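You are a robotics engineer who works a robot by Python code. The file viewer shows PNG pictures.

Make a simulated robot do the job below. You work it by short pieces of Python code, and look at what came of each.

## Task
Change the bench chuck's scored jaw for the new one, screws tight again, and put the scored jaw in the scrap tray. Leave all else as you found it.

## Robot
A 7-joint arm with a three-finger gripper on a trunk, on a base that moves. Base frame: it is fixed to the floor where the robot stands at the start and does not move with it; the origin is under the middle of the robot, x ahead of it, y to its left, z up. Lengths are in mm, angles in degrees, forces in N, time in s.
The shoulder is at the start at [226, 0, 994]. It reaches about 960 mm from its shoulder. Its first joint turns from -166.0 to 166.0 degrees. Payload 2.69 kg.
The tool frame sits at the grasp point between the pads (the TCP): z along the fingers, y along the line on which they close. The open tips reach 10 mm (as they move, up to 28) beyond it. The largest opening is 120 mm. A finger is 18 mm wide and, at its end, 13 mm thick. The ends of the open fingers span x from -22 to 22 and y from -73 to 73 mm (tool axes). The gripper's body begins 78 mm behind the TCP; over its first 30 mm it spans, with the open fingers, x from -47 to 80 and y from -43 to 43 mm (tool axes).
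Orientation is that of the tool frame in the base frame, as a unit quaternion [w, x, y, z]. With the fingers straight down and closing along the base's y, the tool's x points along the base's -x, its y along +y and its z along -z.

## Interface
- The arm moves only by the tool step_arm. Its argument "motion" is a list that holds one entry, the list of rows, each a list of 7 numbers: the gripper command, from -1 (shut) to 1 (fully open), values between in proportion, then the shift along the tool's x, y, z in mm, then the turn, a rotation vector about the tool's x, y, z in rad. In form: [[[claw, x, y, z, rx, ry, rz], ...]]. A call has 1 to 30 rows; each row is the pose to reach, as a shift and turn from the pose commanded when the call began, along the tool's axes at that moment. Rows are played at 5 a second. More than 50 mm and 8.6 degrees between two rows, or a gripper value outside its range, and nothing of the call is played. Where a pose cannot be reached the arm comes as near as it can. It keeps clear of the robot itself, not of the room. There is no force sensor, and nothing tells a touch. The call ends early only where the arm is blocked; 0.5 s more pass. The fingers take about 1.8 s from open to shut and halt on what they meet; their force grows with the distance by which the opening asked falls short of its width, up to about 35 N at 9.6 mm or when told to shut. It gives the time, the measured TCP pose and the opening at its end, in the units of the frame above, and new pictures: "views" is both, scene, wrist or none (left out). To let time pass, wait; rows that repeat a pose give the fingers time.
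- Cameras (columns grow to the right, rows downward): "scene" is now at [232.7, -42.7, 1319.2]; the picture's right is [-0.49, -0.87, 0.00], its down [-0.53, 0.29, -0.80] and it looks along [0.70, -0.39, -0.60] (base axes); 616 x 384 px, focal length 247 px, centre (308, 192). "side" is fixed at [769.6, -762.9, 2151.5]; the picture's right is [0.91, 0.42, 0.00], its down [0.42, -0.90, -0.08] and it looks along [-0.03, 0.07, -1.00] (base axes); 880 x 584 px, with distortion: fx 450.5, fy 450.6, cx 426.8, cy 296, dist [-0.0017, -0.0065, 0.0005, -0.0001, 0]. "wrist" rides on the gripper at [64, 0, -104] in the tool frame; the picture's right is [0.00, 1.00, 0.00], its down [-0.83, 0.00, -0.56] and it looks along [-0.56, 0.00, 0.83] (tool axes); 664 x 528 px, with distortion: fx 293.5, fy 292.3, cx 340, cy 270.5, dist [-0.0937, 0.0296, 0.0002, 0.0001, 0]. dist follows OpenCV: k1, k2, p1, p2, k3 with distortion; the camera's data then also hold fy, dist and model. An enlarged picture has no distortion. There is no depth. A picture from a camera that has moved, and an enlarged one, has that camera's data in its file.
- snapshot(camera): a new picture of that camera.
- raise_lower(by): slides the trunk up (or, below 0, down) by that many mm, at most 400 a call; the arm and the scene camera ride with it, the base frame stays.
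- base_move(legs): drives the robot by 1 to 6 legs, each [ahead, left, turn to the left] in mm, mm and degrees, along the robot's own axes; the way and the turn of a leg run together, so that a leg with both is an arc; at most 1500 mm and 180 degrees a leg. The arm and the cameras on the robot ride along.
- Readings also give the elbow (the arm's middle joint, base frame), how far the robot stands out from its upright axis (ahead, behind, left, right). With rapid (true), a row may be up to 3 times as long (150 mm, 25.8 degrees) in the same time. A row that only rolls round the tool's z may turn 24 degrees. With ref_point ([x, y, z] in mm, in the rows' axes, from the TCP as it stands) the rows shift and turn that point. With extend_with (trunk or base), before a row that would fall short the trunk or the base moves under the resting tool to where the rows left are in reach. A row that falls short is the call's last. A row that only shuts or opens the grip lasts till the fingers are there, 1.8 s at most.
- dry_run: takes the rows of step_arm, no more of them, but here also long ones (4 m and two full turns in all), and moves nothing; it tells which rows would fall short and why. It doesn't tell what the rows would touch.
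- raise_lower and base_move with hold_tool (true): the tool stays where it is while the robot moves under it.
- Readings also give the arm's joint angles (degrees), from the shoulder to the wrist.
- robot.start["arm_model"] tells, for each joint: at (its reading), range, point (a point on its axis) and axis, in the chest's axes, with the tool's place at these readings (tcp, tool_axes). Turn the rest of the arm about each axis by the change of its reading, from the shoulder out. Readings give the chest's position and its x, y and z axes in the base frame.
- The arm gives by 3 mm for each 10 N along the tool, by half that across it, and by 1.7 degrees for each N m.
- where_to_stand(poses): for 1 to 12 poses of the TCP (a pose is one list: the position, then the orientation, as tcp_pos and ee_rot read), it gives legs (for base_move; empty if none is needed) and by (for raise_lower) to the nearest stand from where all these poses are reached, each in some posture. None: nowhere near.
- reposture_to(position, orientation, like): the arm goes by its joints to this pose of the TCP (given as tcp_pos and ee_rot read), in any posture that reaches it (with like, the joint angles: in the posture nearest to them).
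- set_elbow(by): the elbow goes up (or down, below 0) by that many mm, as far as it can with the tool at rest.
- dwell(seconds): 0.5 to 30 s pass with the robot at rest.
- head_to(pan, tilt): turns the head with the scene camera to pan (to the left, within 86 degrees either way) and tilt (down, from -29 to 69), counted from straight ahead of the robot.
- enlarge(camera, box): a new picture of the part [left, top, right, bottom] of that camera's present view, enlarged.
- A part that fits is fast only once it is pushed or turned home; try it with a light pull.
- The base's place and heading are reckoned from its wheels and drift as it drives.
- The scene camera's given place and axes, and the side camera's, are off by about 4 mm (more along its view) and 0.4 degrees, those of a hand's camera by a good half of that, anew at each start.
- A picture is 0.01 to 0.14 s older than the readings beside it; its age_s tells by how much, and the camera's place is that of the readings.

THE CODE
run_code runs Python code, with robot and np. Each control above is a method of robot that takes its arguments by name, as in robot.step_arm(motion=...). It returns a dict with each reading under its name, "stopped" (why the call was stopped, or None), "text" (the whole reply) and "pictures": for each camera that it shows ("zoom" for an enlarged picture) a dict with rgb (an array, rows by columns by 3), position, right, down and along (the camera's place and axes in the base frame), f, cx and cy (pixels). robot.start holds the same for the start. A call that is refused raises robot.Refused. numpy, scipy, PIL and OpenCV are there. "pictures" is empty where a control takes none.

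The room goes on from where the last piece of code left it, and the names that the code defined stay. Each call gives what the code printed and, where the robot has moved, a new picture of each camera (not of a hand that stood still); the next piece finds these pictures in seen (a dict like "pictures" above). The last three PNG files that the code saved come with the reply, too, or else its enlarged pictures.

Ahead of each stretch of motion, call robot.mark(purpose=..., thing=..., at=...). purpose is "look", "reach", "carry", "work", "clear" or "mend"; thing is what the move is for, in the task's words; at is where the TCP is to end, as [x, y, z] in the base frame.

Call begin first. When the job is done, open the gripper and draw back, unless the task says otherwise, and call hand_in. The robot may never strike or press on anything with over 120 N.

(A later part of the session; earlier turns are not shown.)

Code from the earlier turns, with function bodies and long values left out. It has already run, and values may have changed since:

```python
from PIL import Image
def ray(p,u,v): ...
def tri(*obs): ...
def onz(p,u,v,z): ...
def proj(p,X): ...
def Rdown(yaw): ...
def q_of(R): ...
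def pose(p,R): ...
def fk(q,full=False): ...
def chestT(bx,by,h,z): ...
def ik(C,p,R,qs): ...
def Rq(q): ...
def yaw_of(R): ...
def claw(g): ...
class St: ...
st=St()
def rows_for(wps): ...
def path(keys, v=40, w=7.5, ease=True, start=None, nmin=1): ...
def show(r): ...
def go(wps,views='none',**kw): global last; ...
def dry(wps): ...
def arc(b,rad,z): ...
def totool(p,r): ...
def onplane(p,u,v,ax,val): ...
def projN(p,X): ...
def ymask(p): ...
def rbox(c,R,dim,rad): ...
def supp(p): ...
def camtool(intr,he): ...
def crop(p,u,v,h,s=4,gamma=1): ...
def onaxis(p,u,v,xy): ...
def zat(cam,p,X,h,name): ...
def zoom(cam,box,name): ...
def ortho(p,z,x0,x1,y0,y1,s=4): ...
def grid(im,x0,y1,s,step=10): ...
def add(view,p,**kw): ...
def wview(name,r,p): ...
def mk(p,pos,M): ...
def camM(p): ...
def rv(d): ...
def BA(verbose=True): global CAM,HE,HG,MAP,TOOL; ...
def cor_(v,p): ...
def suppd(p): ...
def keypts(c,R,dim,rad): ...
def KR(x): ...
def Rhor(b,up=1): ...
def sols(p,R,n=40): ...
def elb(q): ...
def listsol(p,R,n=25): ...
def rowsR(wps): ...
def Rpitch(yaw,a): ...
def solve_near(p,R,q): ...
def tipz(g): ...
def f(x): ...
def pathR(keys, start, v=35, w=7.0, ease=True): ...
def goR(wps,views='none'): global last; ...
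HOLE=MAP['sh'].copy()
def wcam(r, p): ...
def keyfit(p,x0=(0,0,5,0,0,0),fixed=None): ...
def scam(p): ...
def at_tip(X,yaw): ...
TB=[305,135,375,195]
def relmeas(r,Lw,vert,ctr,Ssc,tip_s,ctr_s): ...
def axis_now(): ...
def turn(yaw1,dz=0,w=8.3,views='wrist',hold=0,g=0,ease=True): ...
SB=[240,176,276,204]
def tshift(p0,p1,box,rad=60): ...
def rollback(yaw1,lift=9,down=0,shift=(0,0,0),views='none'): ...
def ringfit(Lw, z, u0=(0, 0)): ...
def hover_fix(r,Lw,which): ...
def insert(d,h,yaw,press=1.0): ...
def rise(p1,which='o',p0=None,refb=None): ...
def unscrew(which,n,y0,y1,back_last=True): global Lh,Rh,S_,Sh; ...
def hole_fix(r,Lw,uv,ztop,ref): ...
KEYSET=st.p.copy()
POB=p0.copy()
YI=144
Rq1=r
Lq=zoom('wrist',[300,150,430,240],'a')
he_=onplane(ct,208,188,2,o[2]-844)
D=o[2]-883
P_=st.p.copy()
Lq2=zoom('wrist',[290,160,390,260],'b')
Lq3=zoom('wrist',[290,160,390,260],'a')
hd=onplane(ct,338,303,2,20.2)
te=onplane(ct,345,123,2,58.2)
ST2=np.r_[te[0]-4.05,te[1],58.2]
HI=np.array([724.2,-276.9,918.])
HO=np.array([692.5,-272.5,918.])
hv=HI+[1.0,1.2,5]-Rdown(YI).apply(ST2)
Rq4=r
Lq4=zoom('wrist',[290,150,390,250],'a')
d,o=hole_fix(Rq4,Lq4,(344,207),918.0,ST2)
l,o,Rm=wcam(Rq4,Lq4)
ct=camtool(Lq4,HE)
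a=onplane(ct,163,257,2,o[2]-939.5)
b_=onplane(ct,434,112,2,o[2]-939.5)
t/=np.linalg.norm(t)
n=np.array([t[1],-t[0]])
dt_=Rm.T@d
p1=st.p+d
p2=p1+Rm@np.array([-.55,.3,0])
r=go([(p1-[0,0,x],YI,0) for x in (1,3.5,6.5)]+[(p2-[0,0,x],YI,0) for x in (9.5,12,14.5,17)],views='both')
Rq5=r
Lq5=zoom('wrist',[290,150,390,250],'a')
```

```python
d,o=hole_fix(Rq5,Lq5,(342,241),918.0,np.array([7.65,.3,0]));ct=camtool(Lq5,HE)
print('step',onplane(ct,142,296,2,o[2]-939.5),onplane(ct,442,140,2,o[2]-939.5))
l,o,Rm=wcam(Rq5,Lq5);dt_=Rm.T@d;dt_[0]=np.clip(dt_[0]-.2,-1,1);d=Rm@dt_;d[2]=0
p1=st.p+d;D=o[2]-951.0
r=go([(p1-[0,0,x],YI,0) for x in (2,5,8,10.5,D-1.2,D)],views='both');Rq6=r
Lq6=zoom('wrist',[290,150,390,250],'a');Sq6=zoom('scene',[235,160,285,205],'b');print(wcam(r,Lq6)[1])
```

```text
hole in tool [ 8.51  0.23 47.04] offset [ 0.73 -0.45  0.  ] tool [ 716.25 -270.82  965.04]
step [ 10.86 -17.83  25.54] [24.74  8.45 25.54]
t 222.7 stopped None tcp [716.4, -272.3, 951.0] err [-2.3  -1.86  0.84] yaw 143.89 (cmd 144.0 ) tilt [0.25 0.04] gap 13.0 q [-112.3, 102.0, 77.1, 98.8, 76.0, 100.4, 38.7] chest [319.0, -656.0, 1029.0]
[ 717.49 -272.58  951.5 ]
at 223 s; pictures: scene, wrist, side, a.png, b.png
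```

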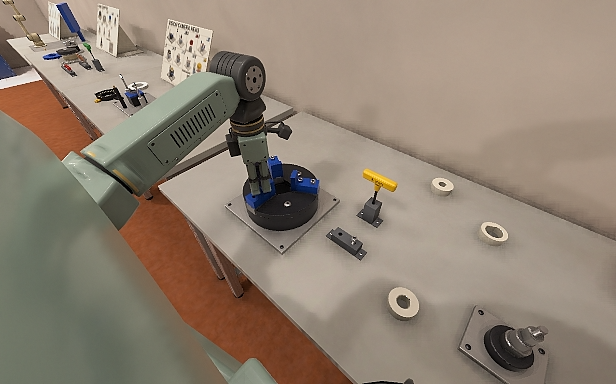

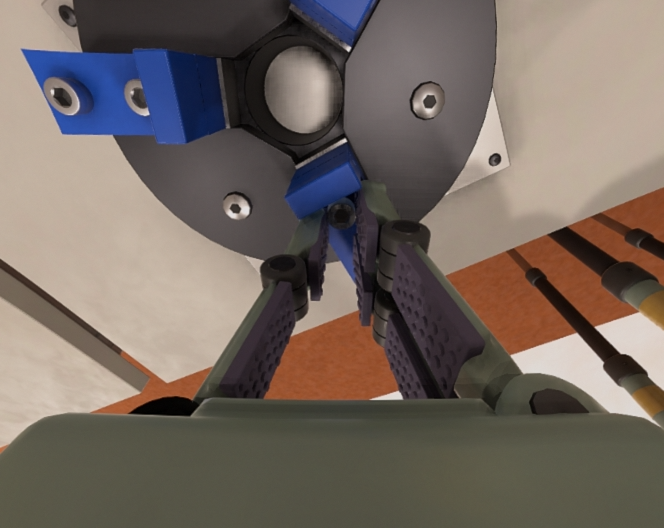

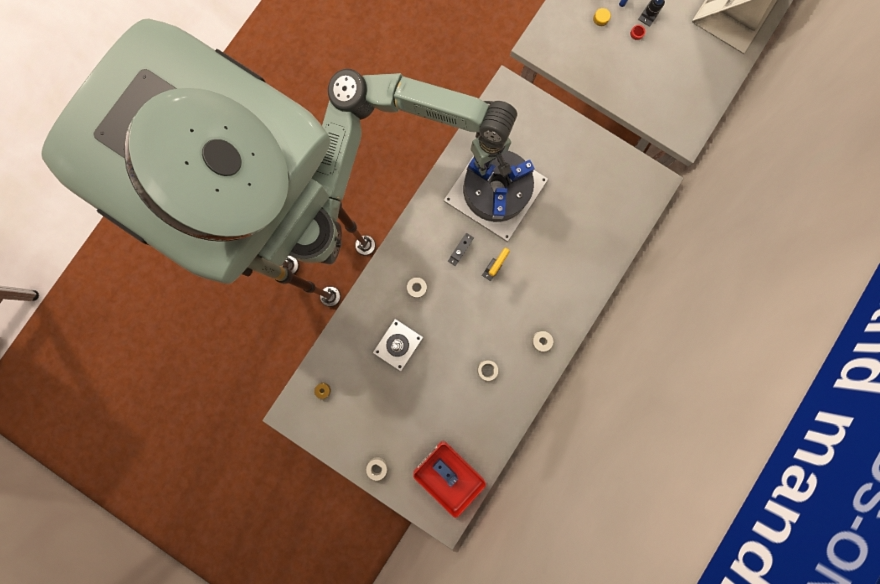

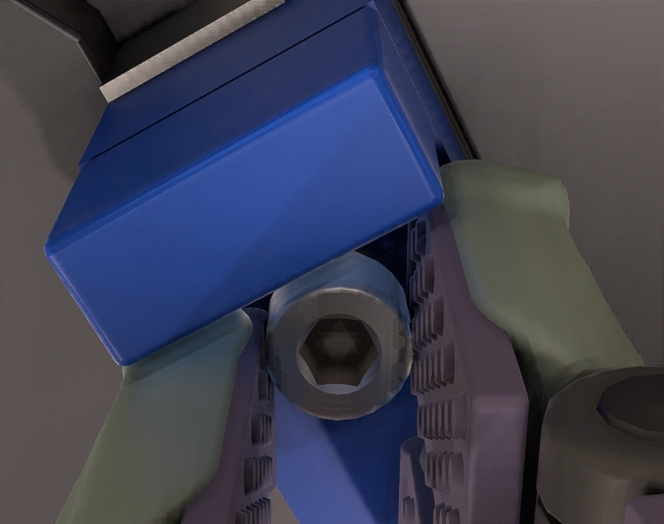

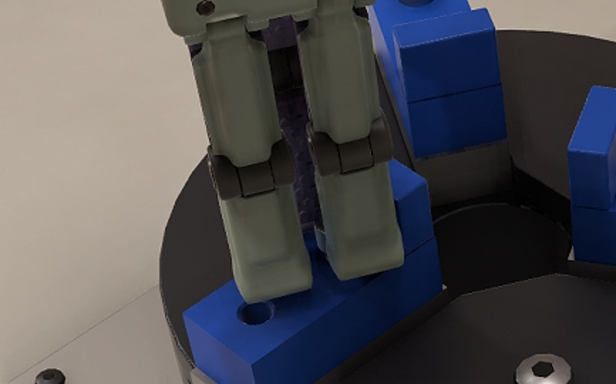

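```python
p0=st.p.copy();bk=Rdown(YI).apply([-1.2,0,0])
robot.mark(purpose='clear',thing='inner screw',at=[717,-271,985])
r=go([(p0,YI,19),(p0+bk+[0,0,2],YI,19),(p0+bk+[0,0,10],YI,19),(p0+bk+[0,0,24],YI,19)])
robot.mark(purpose='reach',thing='outer screw',at=[756,-512,883])
hv=np.r_[POB[:2],903]
r=go(path([(p0+[0,-25,42],147,19),([748,-465,965],168,22),(hv+[-1,4,22],172,22),(hv,172,22)],v=38),views='both');Rr1=r
Lr=zoom('wrist',[290,165,390,255],'a');Sr=zoom('scene',SB,'b');print(wcam(r,Lr)[1])
```

```text
t 224.1 stopped None tcp [716.5, -270.9, 973.9] err [-1.23 -1.17 -0.26] yaw 143.75 (cmd 144.0 ) tilt [-0.11 -0.33] gap 19.3 q [-111.7, 103.7, 75.6, 96.6, 74.1, 102.5, 39.5] chest [319.1, -656.1, 1028.9]
t 226.5 stopped None tcp [756.0, -510.6, 901.5] err [-0.87 -0.49 -1.5 ] yaw 172.09 (cmd 172.0 ) tilt [-0.22  0.13] gap 21.1 q [-99.4, 106.6, 80.3, 126.0, 70.9, 88.1, -28.0] chest [318.4, -655.0, 1031.3]
[ 755.88 -510.9   901.95]
at 227 s; pictures: scene, wrist, side, a.png, b.png
```

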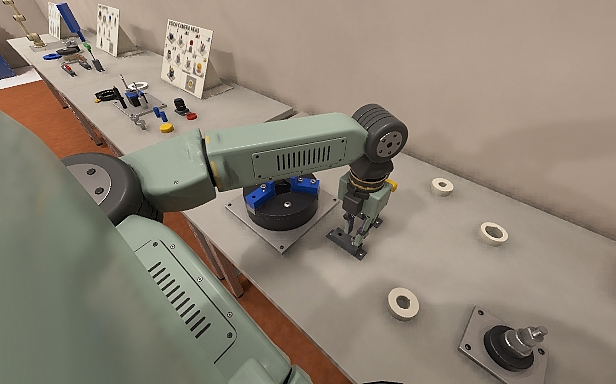

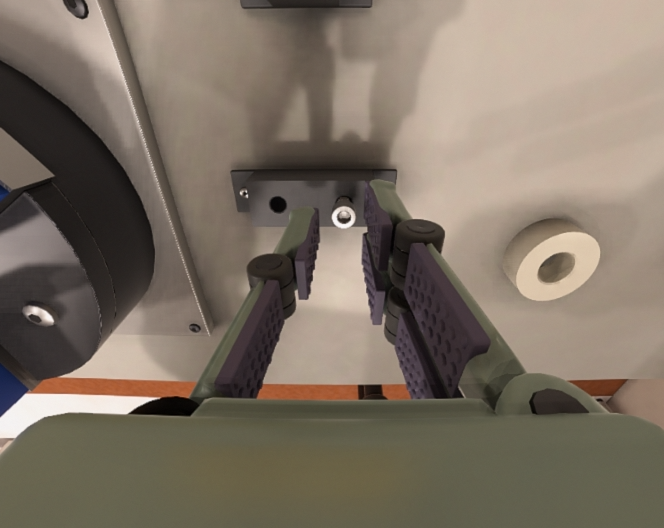

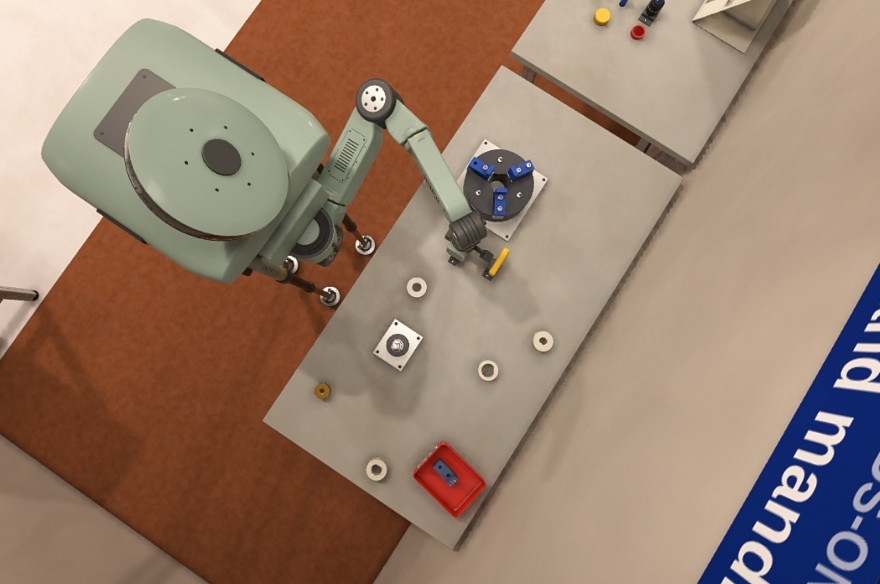

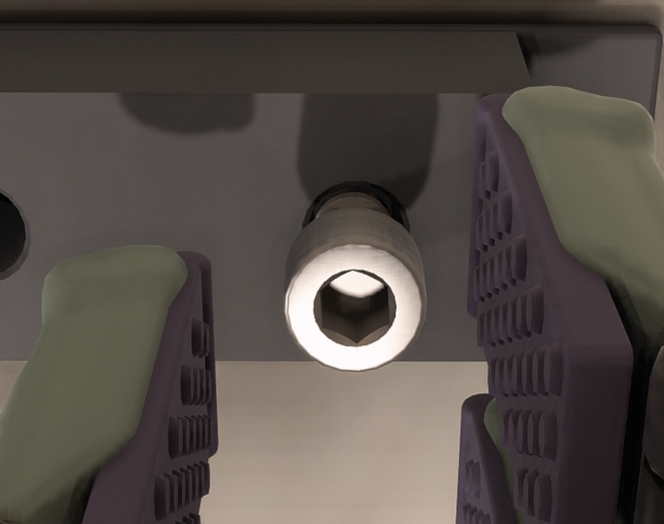

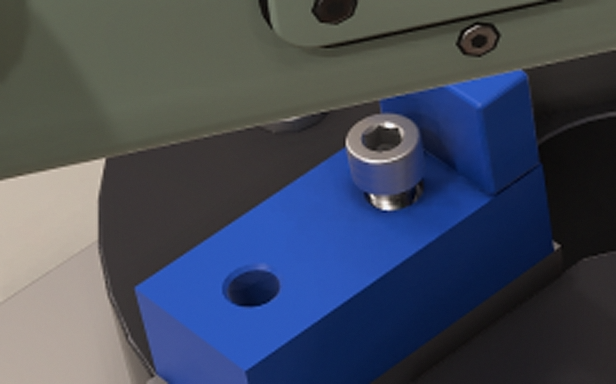

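```python
l,o,Rm=wcam(Rr1,Lr);ct=camtool(Lr,HE);hd=onplane(ct,355,309,2,o[2]-863.2);print(hd)
d=Rm@np.array([hd[0]+.3,hd[1]-.6,0]);d[2]=0;p1=st.p+d;D=o[2]-883
r=go([(p1-[0,0,x],172,20) for x in (3,9,15,D-1,D)]+[(p1-[0,0,D],172,0)],views='wrist');P_=st.p.copy();og=wcam(r,r['pictures']['wrist'])[1];print(og)
assert 9<r['finger_gap']<14
robot.mark(purpose='carry',thing='outer screw',at=[692.5,-272,951])
ST=np.array([-.35,.65,og[2]-863.2+38]);hv=HO+[1.0,1.0,5]-Rdown(172).apply(ST)
W=[(P_+[0,0,x],172,0) for x in (3,9,18,30)]
W+=path([(P_+[-4,15,75],172,0),([700,-325,1005],172,0),(hv+[0,-4,20],172,0),(hv,172,0)],v=32,start=W[-1])[1:]
r=go(W,views='both');Rr2=r
Lr2=zoom('wrist',[290,170,390,270],'a');Sr2=zoom('scene',[235,165,280,205],'b');print(wcam(r,Lr2)[1])
```

```text
[-0.65  1.32 38.75]
t 228.6 stopped None tcp [756.2, -511.8, 883.5] err [-0.21 -1.02 -0.55] yaw 172.09 (cmd 172.0 ) tilt [-0.22  0.13] gap 11.9 q [-99.2, 105.5, 82.6, 127.1, 73.2, 86.6, -28.7] chest [318.5, -655.0, 1031.3]
[ 756.24 -511.86  883.58]
t 232.0 stopped None tcp [691.7, -271.3, 980.5] err [-2.24 -0.39 -0.88] yaw 172.09 (cmd 172.0 ) tilt [-0.22  0.13] gap 11.9 q [-116.2, 106.4, 76.0, 99.5, 71.4, 100.6, 12.6] chest [318.5, -655.0, 1030.8]
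[ 693.   -272.09  980.62]
at 232 s; pictures: scene, wrist, side, a.png, b.png
```

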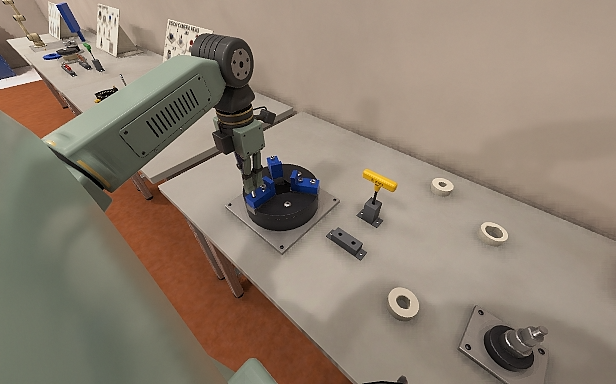

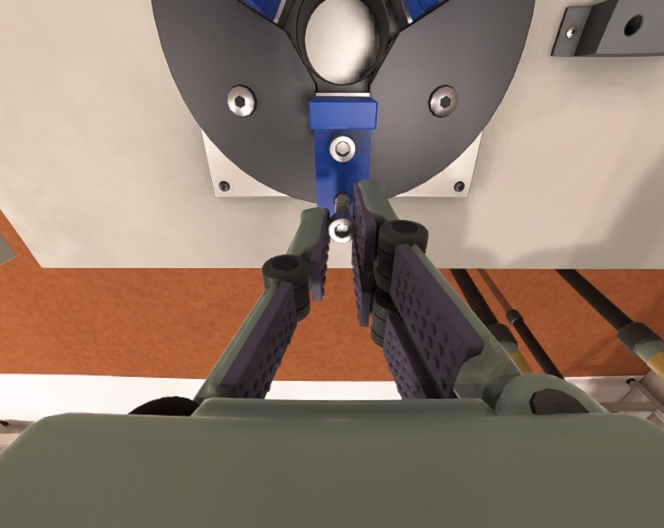

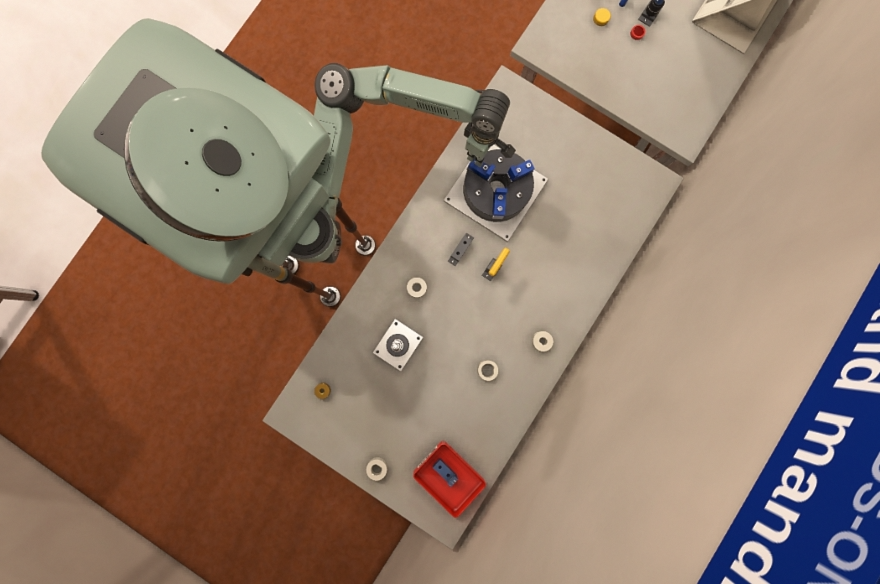

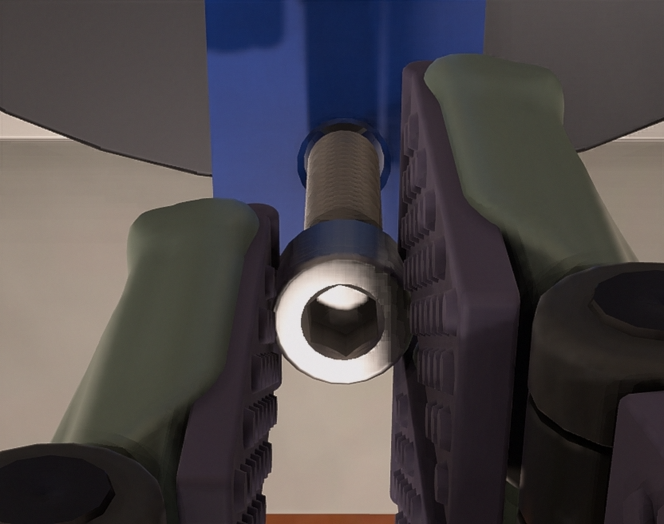

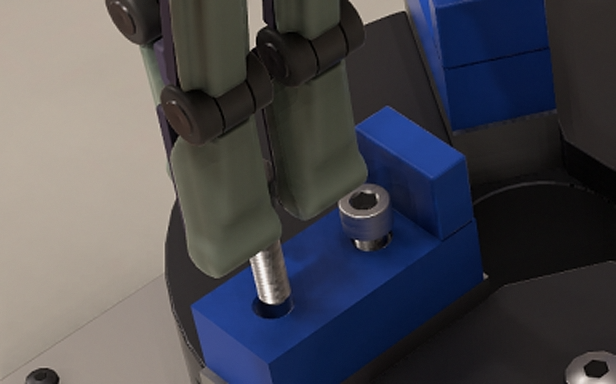

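```python
ct=camtool(Lr2,HE);te=onplane(ct,346,129,2,ST[2]);hd=onplane(ct,343,322,2,ST[2]-38);print(hd,te-[4.05,0,0])
d,o=hole_fix(Rr2,Lr2,(344,161),918.0,te-[4.05,0,0])
p1=st.p+d;D=o[2]-(931.0+ST[2]-38)
r=go([(p1-[0,0,x],172,0) for x in (1,3.5,6.5,11,17,22,25.5,D-1.2,D)],views='both');Rr3=r
Lr3=zoom('wrist',[290,150,390,270],'a');Sr3=zoom('scene',[235,165,280,205],'b');o=wcam(r,Lr3)[1];print(o,'head top',o[2]-ST[2]+38)
```

```text
[ 0.57  0.24 20.38] [ 1.21  0.77 58.38]
hole in tool [ 0.1   0.62 62.62] offset [-1.08  0.3   0.  ] tool [ 693.   -272.09  980.62]
t 234.1 stopped None tcp [691.5, -272.0, 952.5] err [-1.36 -1.4   0.37] yaw 172.09 (cmd 172.0 ) tilt [-0.22  0.13] gap 11.9 q [-116.7, 104.3, 78.3, 101.8, 73.6, 98.4, 12.0] chest [318.4, -655.0, 1030.8]
[ 691.93 -272.08  951.78] head top 931.4028820388951
at 234 s; pictures: scene, wrist, side, a.png, b.png
```

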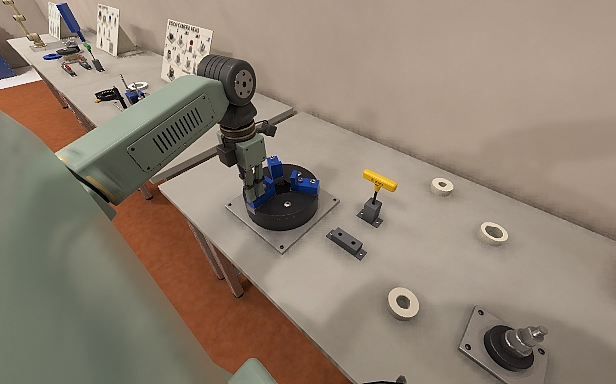

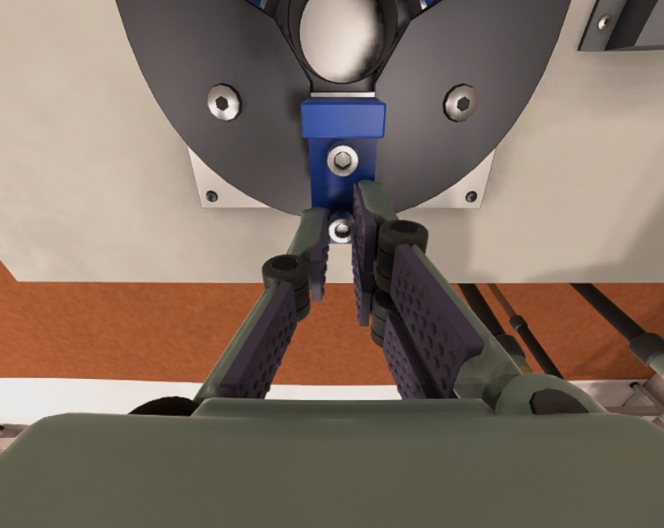

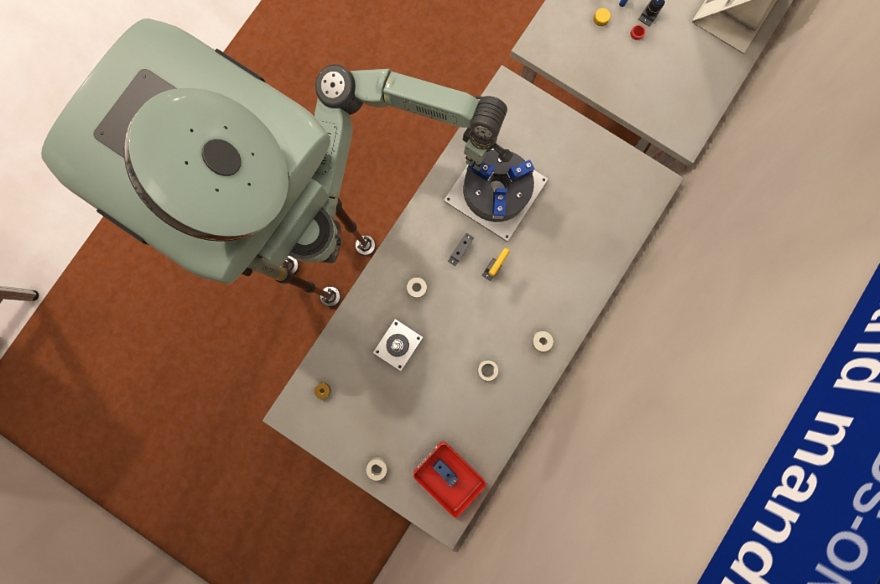

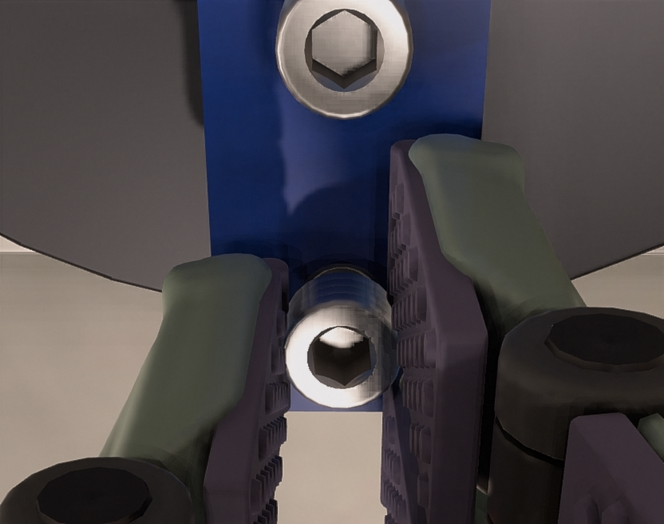

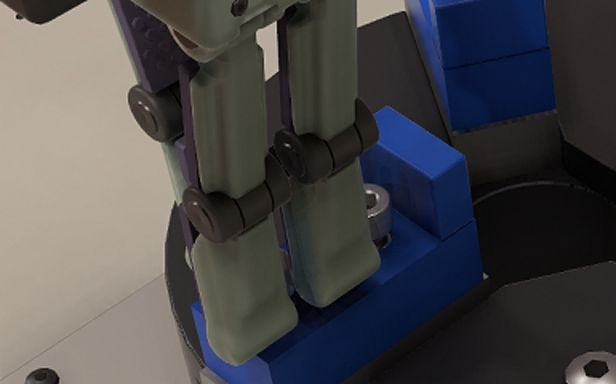

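```python
p0=st.p.copy()
robot.mark(purpose='clear',thing='outer screw',at=[693,-272,980])
r=go([(p0,172,22),(p0+[0,0,8],172,22),(p0+[0,0,24],172,22)],views='wrist');Lr4=zoom('wrist',[275,115,405,245],'c')
Sk0=zoom('scene',[350,160,410,228],'sk0')
robot.mark(purpose='reach',thing='hex key',at=[868,-508,963])
r=go(path([(p0+[15,-20,52],172,30),([850,-485,1015],172,100),(KEYSET+[-1,1,34],172,102),(KEYSET+[0,0,3],172,102)],v=36),views='both');Rk2=r
Lk2=zoom('wrist',[215,130,470,335],'a');Sk2=zoom('scene',SB,'b');print(keyfit(Lk2));l,o,Rm=wcam(r,Lk2);print(o)
```

```text
t 235.6 stopped None tcp [690.5, -272.0, 975.8] err [-2.36 -1.4  -0.33] yaw 172.09 (cmd 172.0 ) tilt [-0.22  0.13] gap 21.5 q [-116.2, 106.1, 76.4, 99.8, 71.7, 100.3, 12.5] chest [318.6, -655.5, 1029.5]
t 238.3 stopped None tcp [868.3, -508.2, 966.4] err [-0.41 -1.24  0.87] yaw 172.09 (cmd 172.0 ) tilt [-0.12 -0.11] gap 101.6 q [-82.5, 110.3, 80.8, 101.8, 68.1, 94.4, -22.3] chest [319.2, -655.7, 1031.8]
(array([-1.84, -0.01,  9.84,  0.7 ,  1.17,  0.31,  6.06]), np.float64(0.7564711673059648))
[ 868.28 -508.5   966.35]
at 238 s; pictures: scene, wrist, side, sk0.png, a.png, b.png
```

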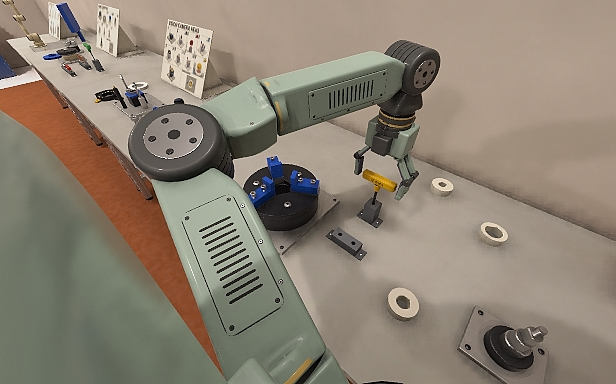

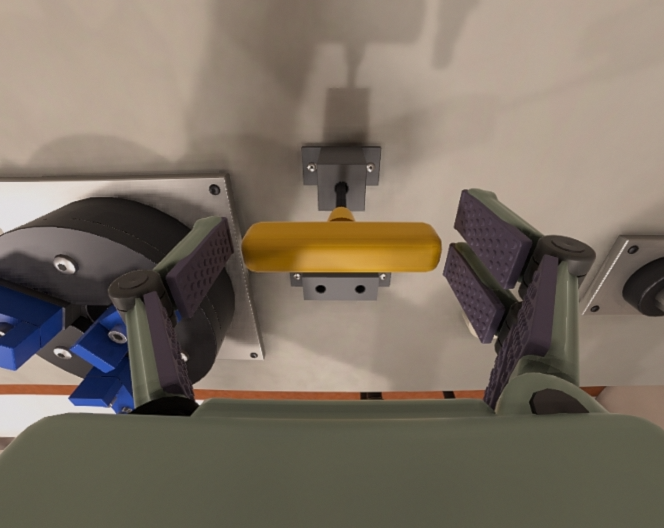

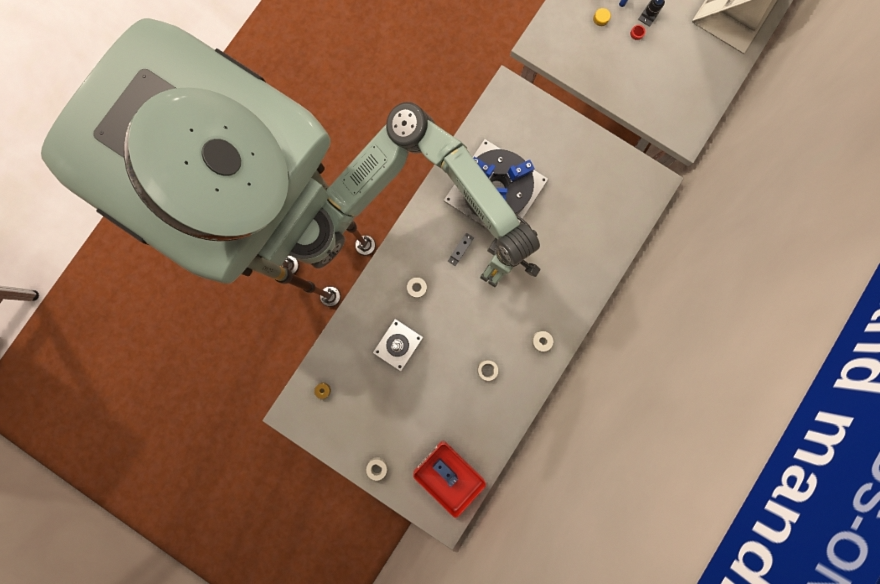

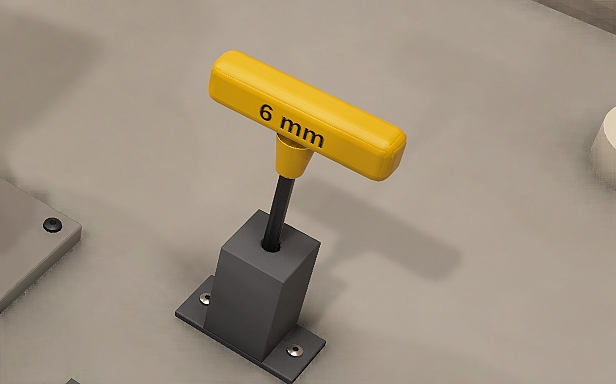

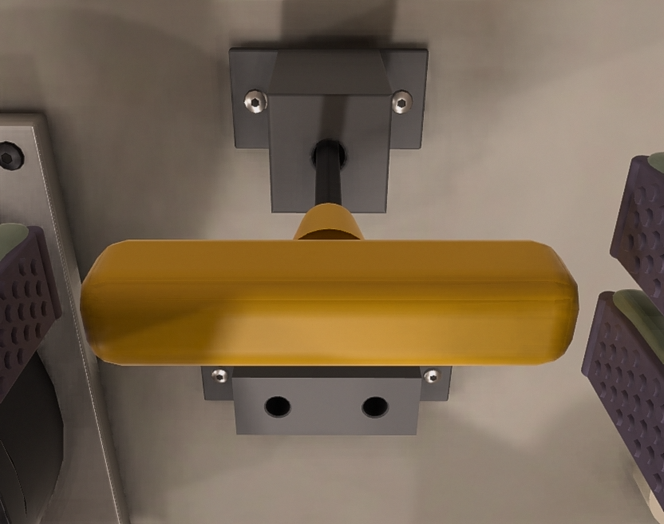

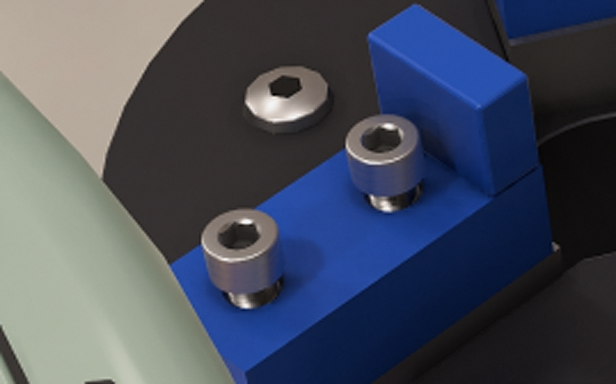

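```python
hl=onplane(camtool(Lk2,HE),328,156,2,o[2]-HOLE[2]);print(hl)
pg=st.p+Rm@np.array([-1.4,-.1,0])-[0,0,3.3];Rg=Rpitch(172,.4)
r=goR([(pg,Rg,93),(pg,Rg,0)],views='wrist');print(wcam(r,r['pictures']['wrist'])[1]);assert 80<r['finger_gap']<86
robot.mark(purpose='carry',thing='hex key',at=[724,-277,1076])
r=goR([(pg+[0,0,x],Rpitch(172,a),0) for x,a in ((6,.4),(20,.4),(40,.3),(60,.2),(76,0))],views='wrist');st.yaw=172;st.R=Rdown(172)
Lk3=zoom('wrist',TB,'a');Lk4=zoom('wrist',[215,130,470,335],'b');print(keyfit(Lk4))
```

```text
[-0.97 -0.05 88.17]
t 239.6 stopped None tcp [866.8, -506.4, 962.7] err [-0.53  0.27  0.47] rot err [ 0.25 -0.08  0.21] gap 83.7 q [-83.1, 110.1, 80.9, 102.7, 68.6, 93.8, -22.5] elbow [538.4, -356.8, 1159.2]
[ 867.41 -507.21  962.4 ]
t 241.1 stopped None tcp [866.4, -508.9, 1037.7] err [-0.93 -2.23 -0.53] rot err [-0.11  0.12  0.2 ] gap 83.7 q [-80.9, 112.2, 73.1, 95.6, 65.4, 103.3, -21.5] elbow [547.7, -365.9, 1176.5]
(array([-1.09,  0.05,  8.66,  0.41,  1.15,  0.79,  5.31]), np.float64(1.667039385038836))
at 241 s; pictures: scene, wrist, side, a.png, b.png
```

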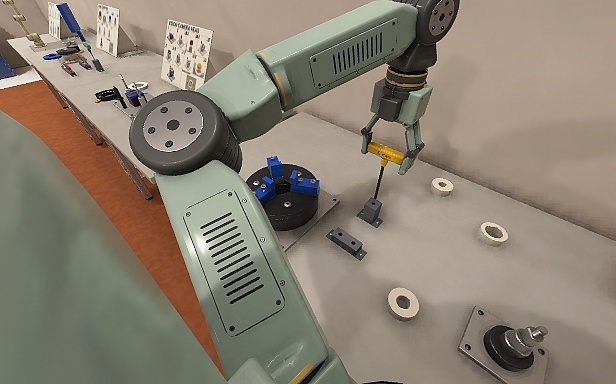

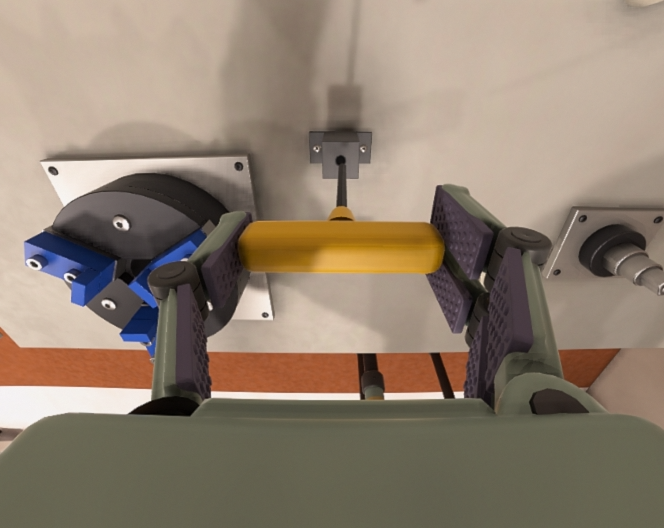

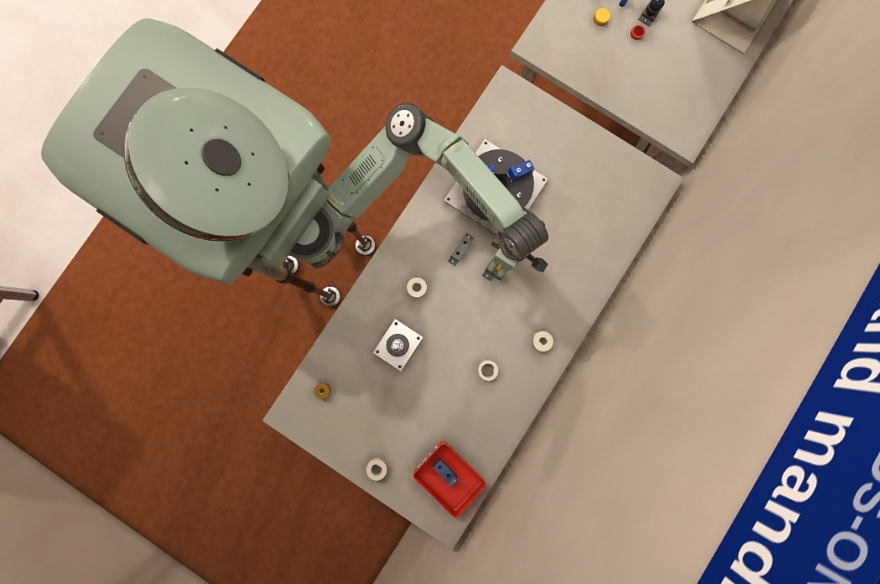

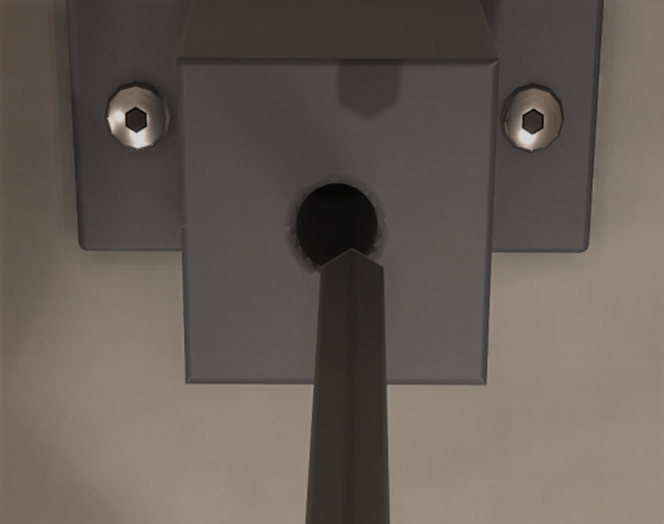

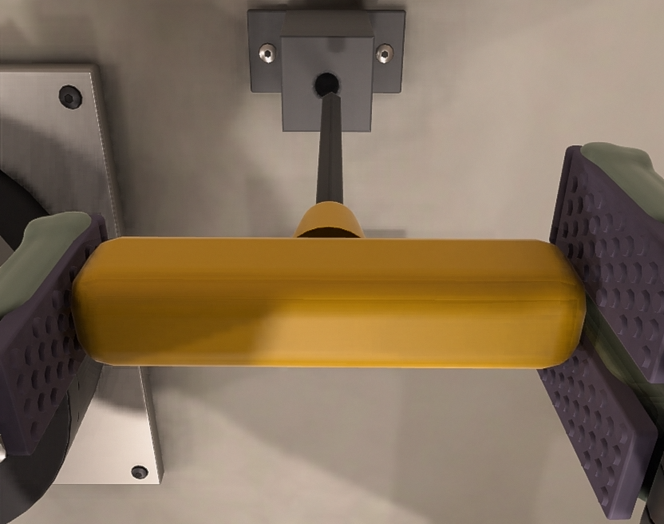

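```python
TIP=onplane(camtool(Lk3,HE),353,247,2,139.7)-[3.46,0,0];print(TIP)
tgt=np.array([724.2+.9,-276.9+1.1,931.2+6]);h=at_tip(tgt,351)
W=path([([850,-485,1075],195,0),([785,-400,1100],260,0),(h+[-2,-22,22],335,0),(h+[0,-2,9],349,0),(h,351,0)],v=35,w=8.3);print(len(W));dry(W)
Rh=go(W,views='both');Lh=zoom('wrist',TB,'a');Sh=zoom('scene',SB,'b');print(wcam(Rh,Lh)[1])
Image.fromarray(np.hstack([crop(Lh,350,275,75,4),crop(Sh,382,135,50,6,.7)])).save('c.png')
```

```text
[  0.06   1.26 139.7 ]
24
every row is in reach
t 246.3 stopped None tcp [725.6, -278.2, 1078.4] err [ 0.64 -1.15  1.5 ] yaw 351.05 (cmd 351.0 ) tilt [0.12 0.11] gap 83.7 q [-107.8, 111.5, 69.2, 86.7, 68.3, 110.4, -166.2] chest [319.2, -655.7, 1031.3]
[ 725.97 -278.97 1077.72]
at 246 s; pictures: scene, wrist, side, a.png, b.png, c.png
```

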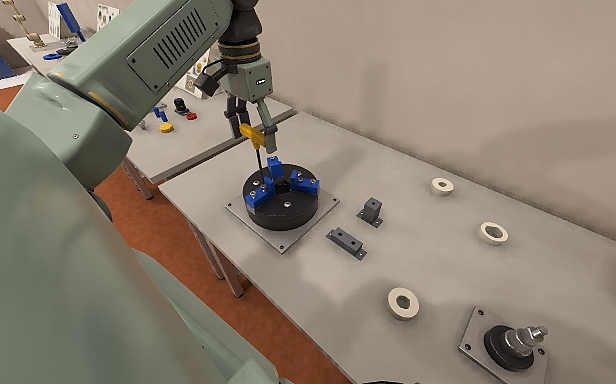

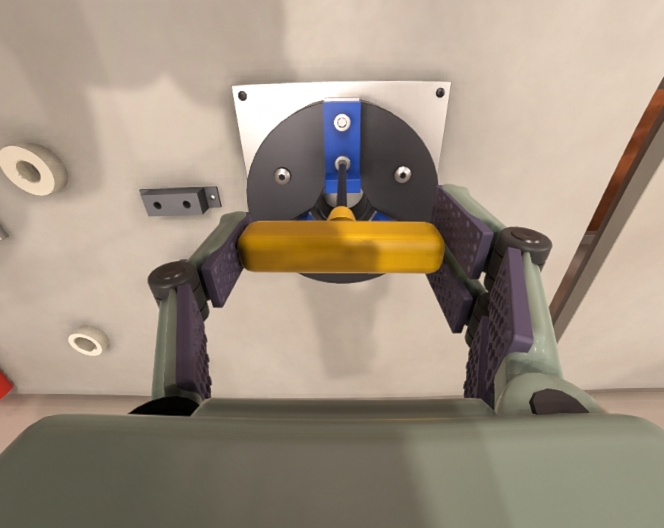

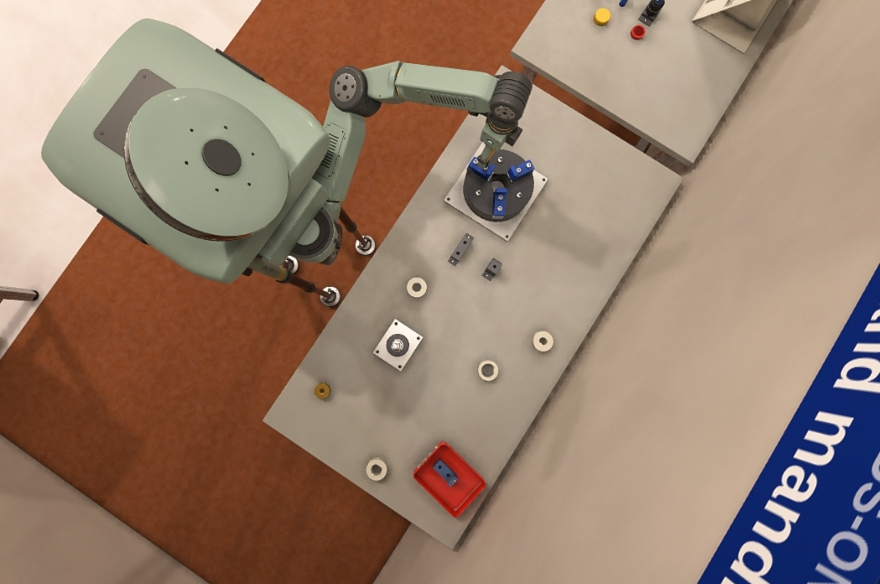

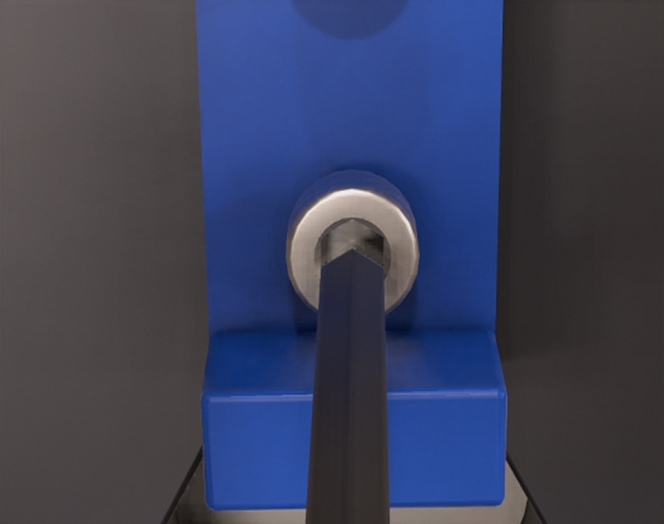

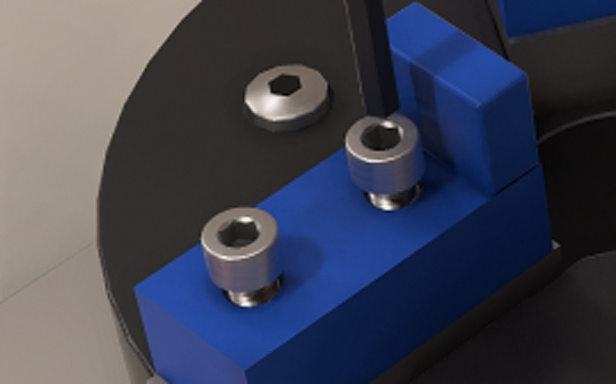

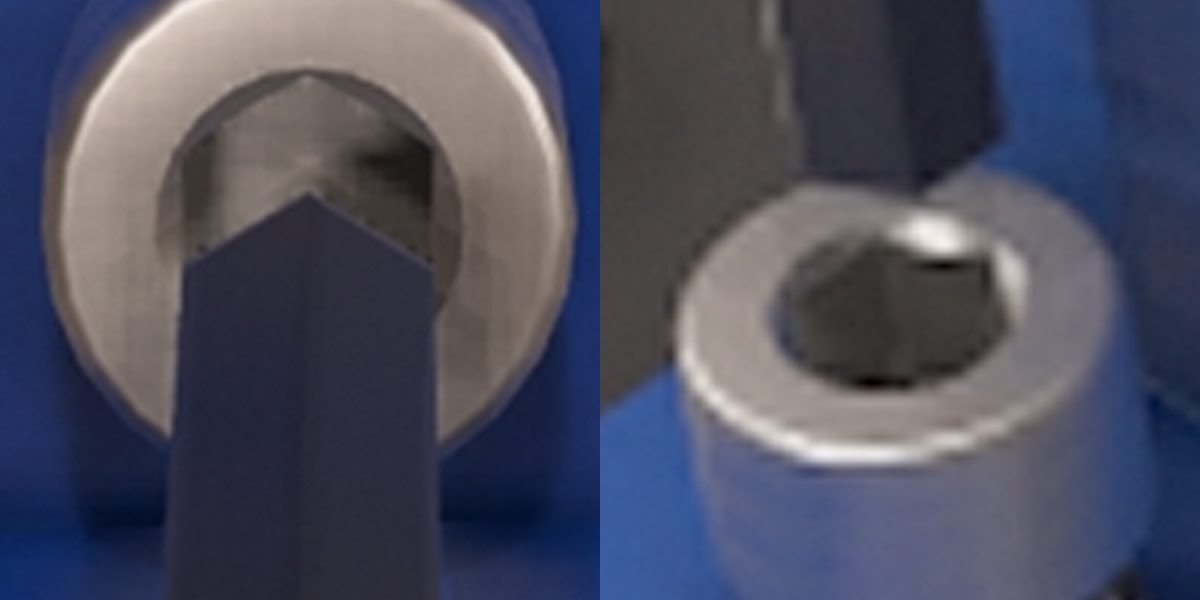

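```python
BT=(240,58,305,135)
print(rise(Sh,'i',refb=BT),rise(Sh,'o',refb=BT));RISE={'i':5.1,'o':5.1};ZS={'i':926.0,'o':926.1}
robot.mark(purpose='work',thing='inner screw',at=[724.5,-277.5,1061])
d,h,s=hover_fix(Rh,Lh,'i');assert s>12
r,o=insert(d,h,351,press=1.5);dep=ZS['i']+RISE['i']-(o[2]-TIP[2]);print('depth',dep)
if dep>3.2:
    A=axis_now();ys=[347,340,330,316]+list(np.linspace(297,60,13))+[51]
    r=go([(at_tip(A+[0,0,(y-351)/300*1.05],y),y,0) for y in ys],views='both');S_=zoom('scene',SB,'b');print(rise(S_,'i',refb=BT));L_=zoom('wrist',TB,'a')
```

```text
(4.88, array([ 0.1, -0. ]), 0.97) (4.9, array([ 0.1, -0. ]), 0.97)
  hover height 6.9 offset [-0.99  0.26] score 15.7
t 247.5 stopped None tcp [722.5, -277.4, 1065.9] err [-1.47 -0.6   2.42] yaw 351.06 (cmd 351.0 ) tilt [0.6 0.3] gap 83.7 q [-108.8, 110.5, 69.5, 88.7, 68.9, 109.1, -166.6] chest [318.8, -655.9, 1031.5]
depth 4.680666580100592
t 251.5 stopped None tcp [725.8, -276.8, 1065.6] err [ 0.68 -0.51  3.17] yaw 51.18 (cmd 51.0 ) tilt [0.36 0.3 ] gap 83.7 q [-108.3, 110.3, 69.4, 88.3, 69.3, 109.5, 133.1] chest [318.4, -656.2, 1029.1]
(3.83, array([ 0.1, -0. ]), 0.9)
at 252 s; pictures: scene, wrist, side, b.png, a.png
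```

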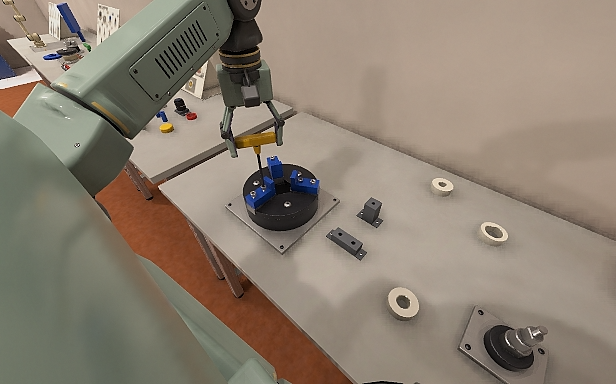

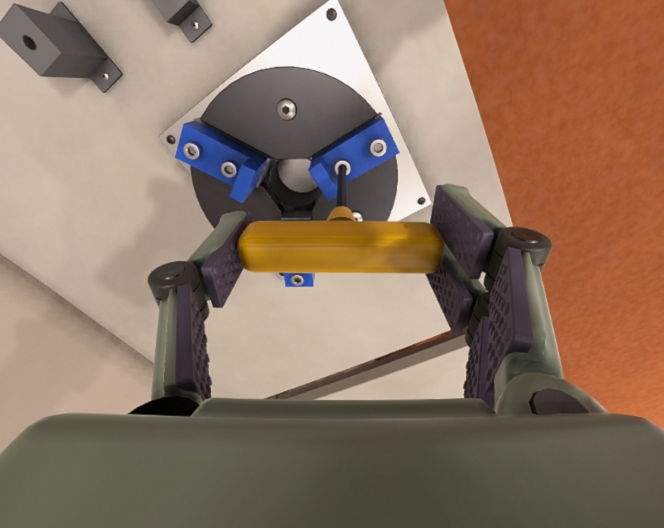

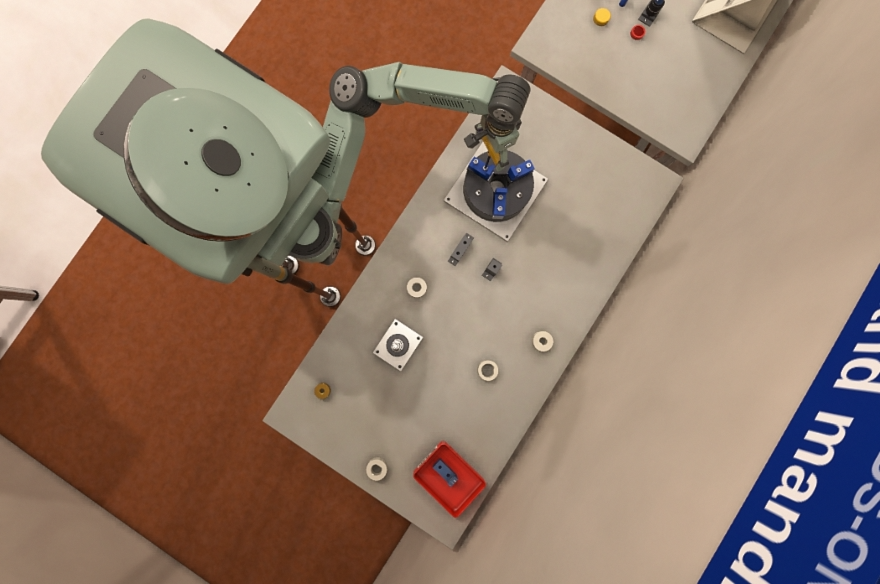

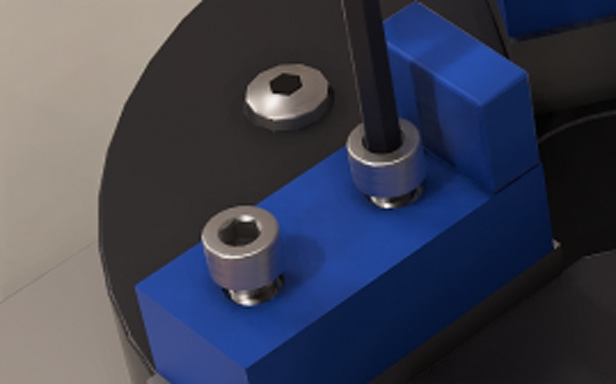

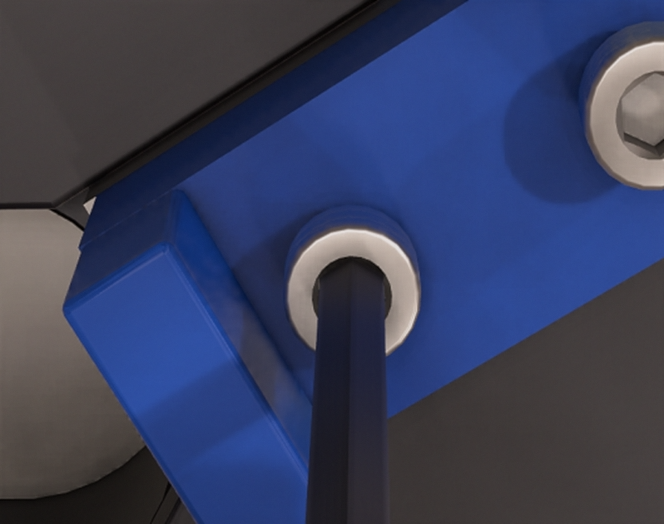

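```python
def screw_in(which,n,y0=352,y1=51):
    global Rh,Lh,Sh,S_
    for k in range(n):
        Rh=rollback(y0,lift=11,views='both');Lh=zoom('wrist',TB,'a');Sh=zoom('scene',SB,'c');x=rise(Sh,which,refb=BT);print('  rise',x);RISE[which]=x[0]+.1
        d,h,s=hover_fix(Rh,Lh,which)
        if s<11 or np.linalg.norm(d)>2.8 or Rh['finger_gap']<80: print('check!');return
        if RISE[which]<1.5: print('near seat');return
        r,o=insert(d,h,y0);dep=ZS[which]+RISE[which]-(o[2]-TIP[2]);print('  depth',round(dep,1))
        if dep<3.2: print('not in');return
        r=turn(y1,dz=-1.05,w=21,views='scene');S_=zoom('scene',SB,'b');x=rise(S_,which,refb=BT);print('RISE',x)
        if RISE[which]-x[0]<.6 or r['stopped']: print('stalled');return
screw_in('i',4)
```

```text
t 255.4 stopped None tcp [723.4, -278.0, 1073.9] err [-0.59 -1.2   0.47] yaw 351.86 (cmd 352.0 ) tilt [-0.11  0.01] gap 83.7 q [-108.1, 111.1, 69.2, 87.3, 68.5, 110.4, -167.3] chest [318.7, -656.1, 1029.2]
  rise (3.8, array([-0.1,  0. ]), 0.93)
  hover height 4.1 offset [1.03 0.28] score 16.0
t 256.7 stopped None tcp [724.6, -278.3, 1064.2] err [-0.42 -1.78  0.91] yaw 351.74 (cmd 352.0 ) tilt [0.12 0.11] gap 83.7 q [-108.7, 111.6, 70.8, 88.0, 67.8, 108.6, -166.9] chest [317.7, -656.2, 1028.8]
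  depth 4.7
t 260.3 stopped None tcp [724.1, -276.3, 1064.4] err [-2.05 -0.29  2.16] yaw 51.08 (cmd 51.0 ) tilt [0.1  0.05] gap 83.7 q [-108.0, 110.0, 69.3, 88.0, 69.4, 110.0, 133.4] chest [317.9, -656.0, 1028.7]
RISE (2.81, array([ 0.1, -0. ]), 0.93)
t 264.2 stopped None tcp [723.5, -277.2, 1072.9] err [-1.52 -0.68 -0.34] yaw 351.98 (cmd 352.0 ) tilt [-0.11  0.12] gap 83.7 q [-107.8, 110.8, 69.0, 87.2, 69.0, 110.6, -167.4] chest [319.9, -655.7, 1031.2]
  rise (2.78, array([ 0.2, -0. ]), 0.93)
  hover height 4.3 offset [ 0.15 -0.77] score 15.8
t 265.3 stopped None tcp [723.8, -278.2, 1063.7] err [-1.37 -0.91  0.73] yaw 351.85 (cmd 352.0 ) tilt [0.02 0.23] gap 83.7 q [-108.6, 111.1, 70.4, 88.5, 68.4, 108.8, -167.4] chest [318.0, -656.2, 1031.6]
  depth 4.4
t 268.9 stopped None tcp [724.9, -277.0, 1063.8] err [-1.41 -0.22  1.88] yaw 50.67 (cmd 51.0 ) tilt [-0.05  0.1 ] gap 83.7 q [-107.7, 109.1, 68.9, 88.4, 70.4, 110.5, 133.1] chest [317.1, -656.4, 1031.5]
RISE (1.52, array([ 0.3, -0. ]), 0.91)
t 272.7 stopped None tcp [723.8, -277.5, 1073.5] err [-1.37 -0.21  0.58] yaw 352.2 (cmd 352.0 ) tilt [ 0.11 -0.01] gap 83.7 q [-108.3, 111.6, 69.8, 87.3, 68.0, 109.6, -167.3] chest [318.4, -654.9, 1029.4]
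  rise (1.75, array([ 0.2, -0. ]), 0.95)
  hover height 5.5 offset [-0.78  0.33] score 16.1
t 273.8 stopped None tcp [722.0, -277.1, 1063.5] err [-2.39 -0.15  2.1 ] yaw 352.2 (cmd 352.0 ) tilt [ 0.34 -0.02] gap 83.7 q [-108.8, 110.8, 70.2, 88.5, 68.4, 108.7, -167.4] chest [318.1, -655.0, 1029.6]
  depth 4.0
t 277.6 stopped None tcp [725.5, -276.7, 1062.7] err [-0.02 -0.25  2.35] yaw 50.67 (cmd 51.0 ) tilt [ 0.26 -0.01] gap 83.7 q [-107.7, 108.4, 68.4, 88.5, 70.8, 110.8, 133.0] chest [318.3, -657.3, 1032.1]
RISE (0.6, array([-0.1,  0. ]), 0.92)
t 281.5 stopped None tcp [722.9, -277.4, 1072.4] err [-1.49 -0.45  1.05] yaw 351.98 (cmd 352.0 ) tilt [ 0.11 -0.12] gap 83.7 q [-108.3, 111.1, 69.6, 87.6, 68.4, 109.8, -167.3] chest [318.5, -657.2, 1031.6]
  rise (0.65, array([-0.2,  0. ]), 0.94)
  hover height 5.4 offset [0.23 0.35] score 16.1
near seat
at 281 s; pictures: scene, wrist, side, b.png, a.png, c.png
```

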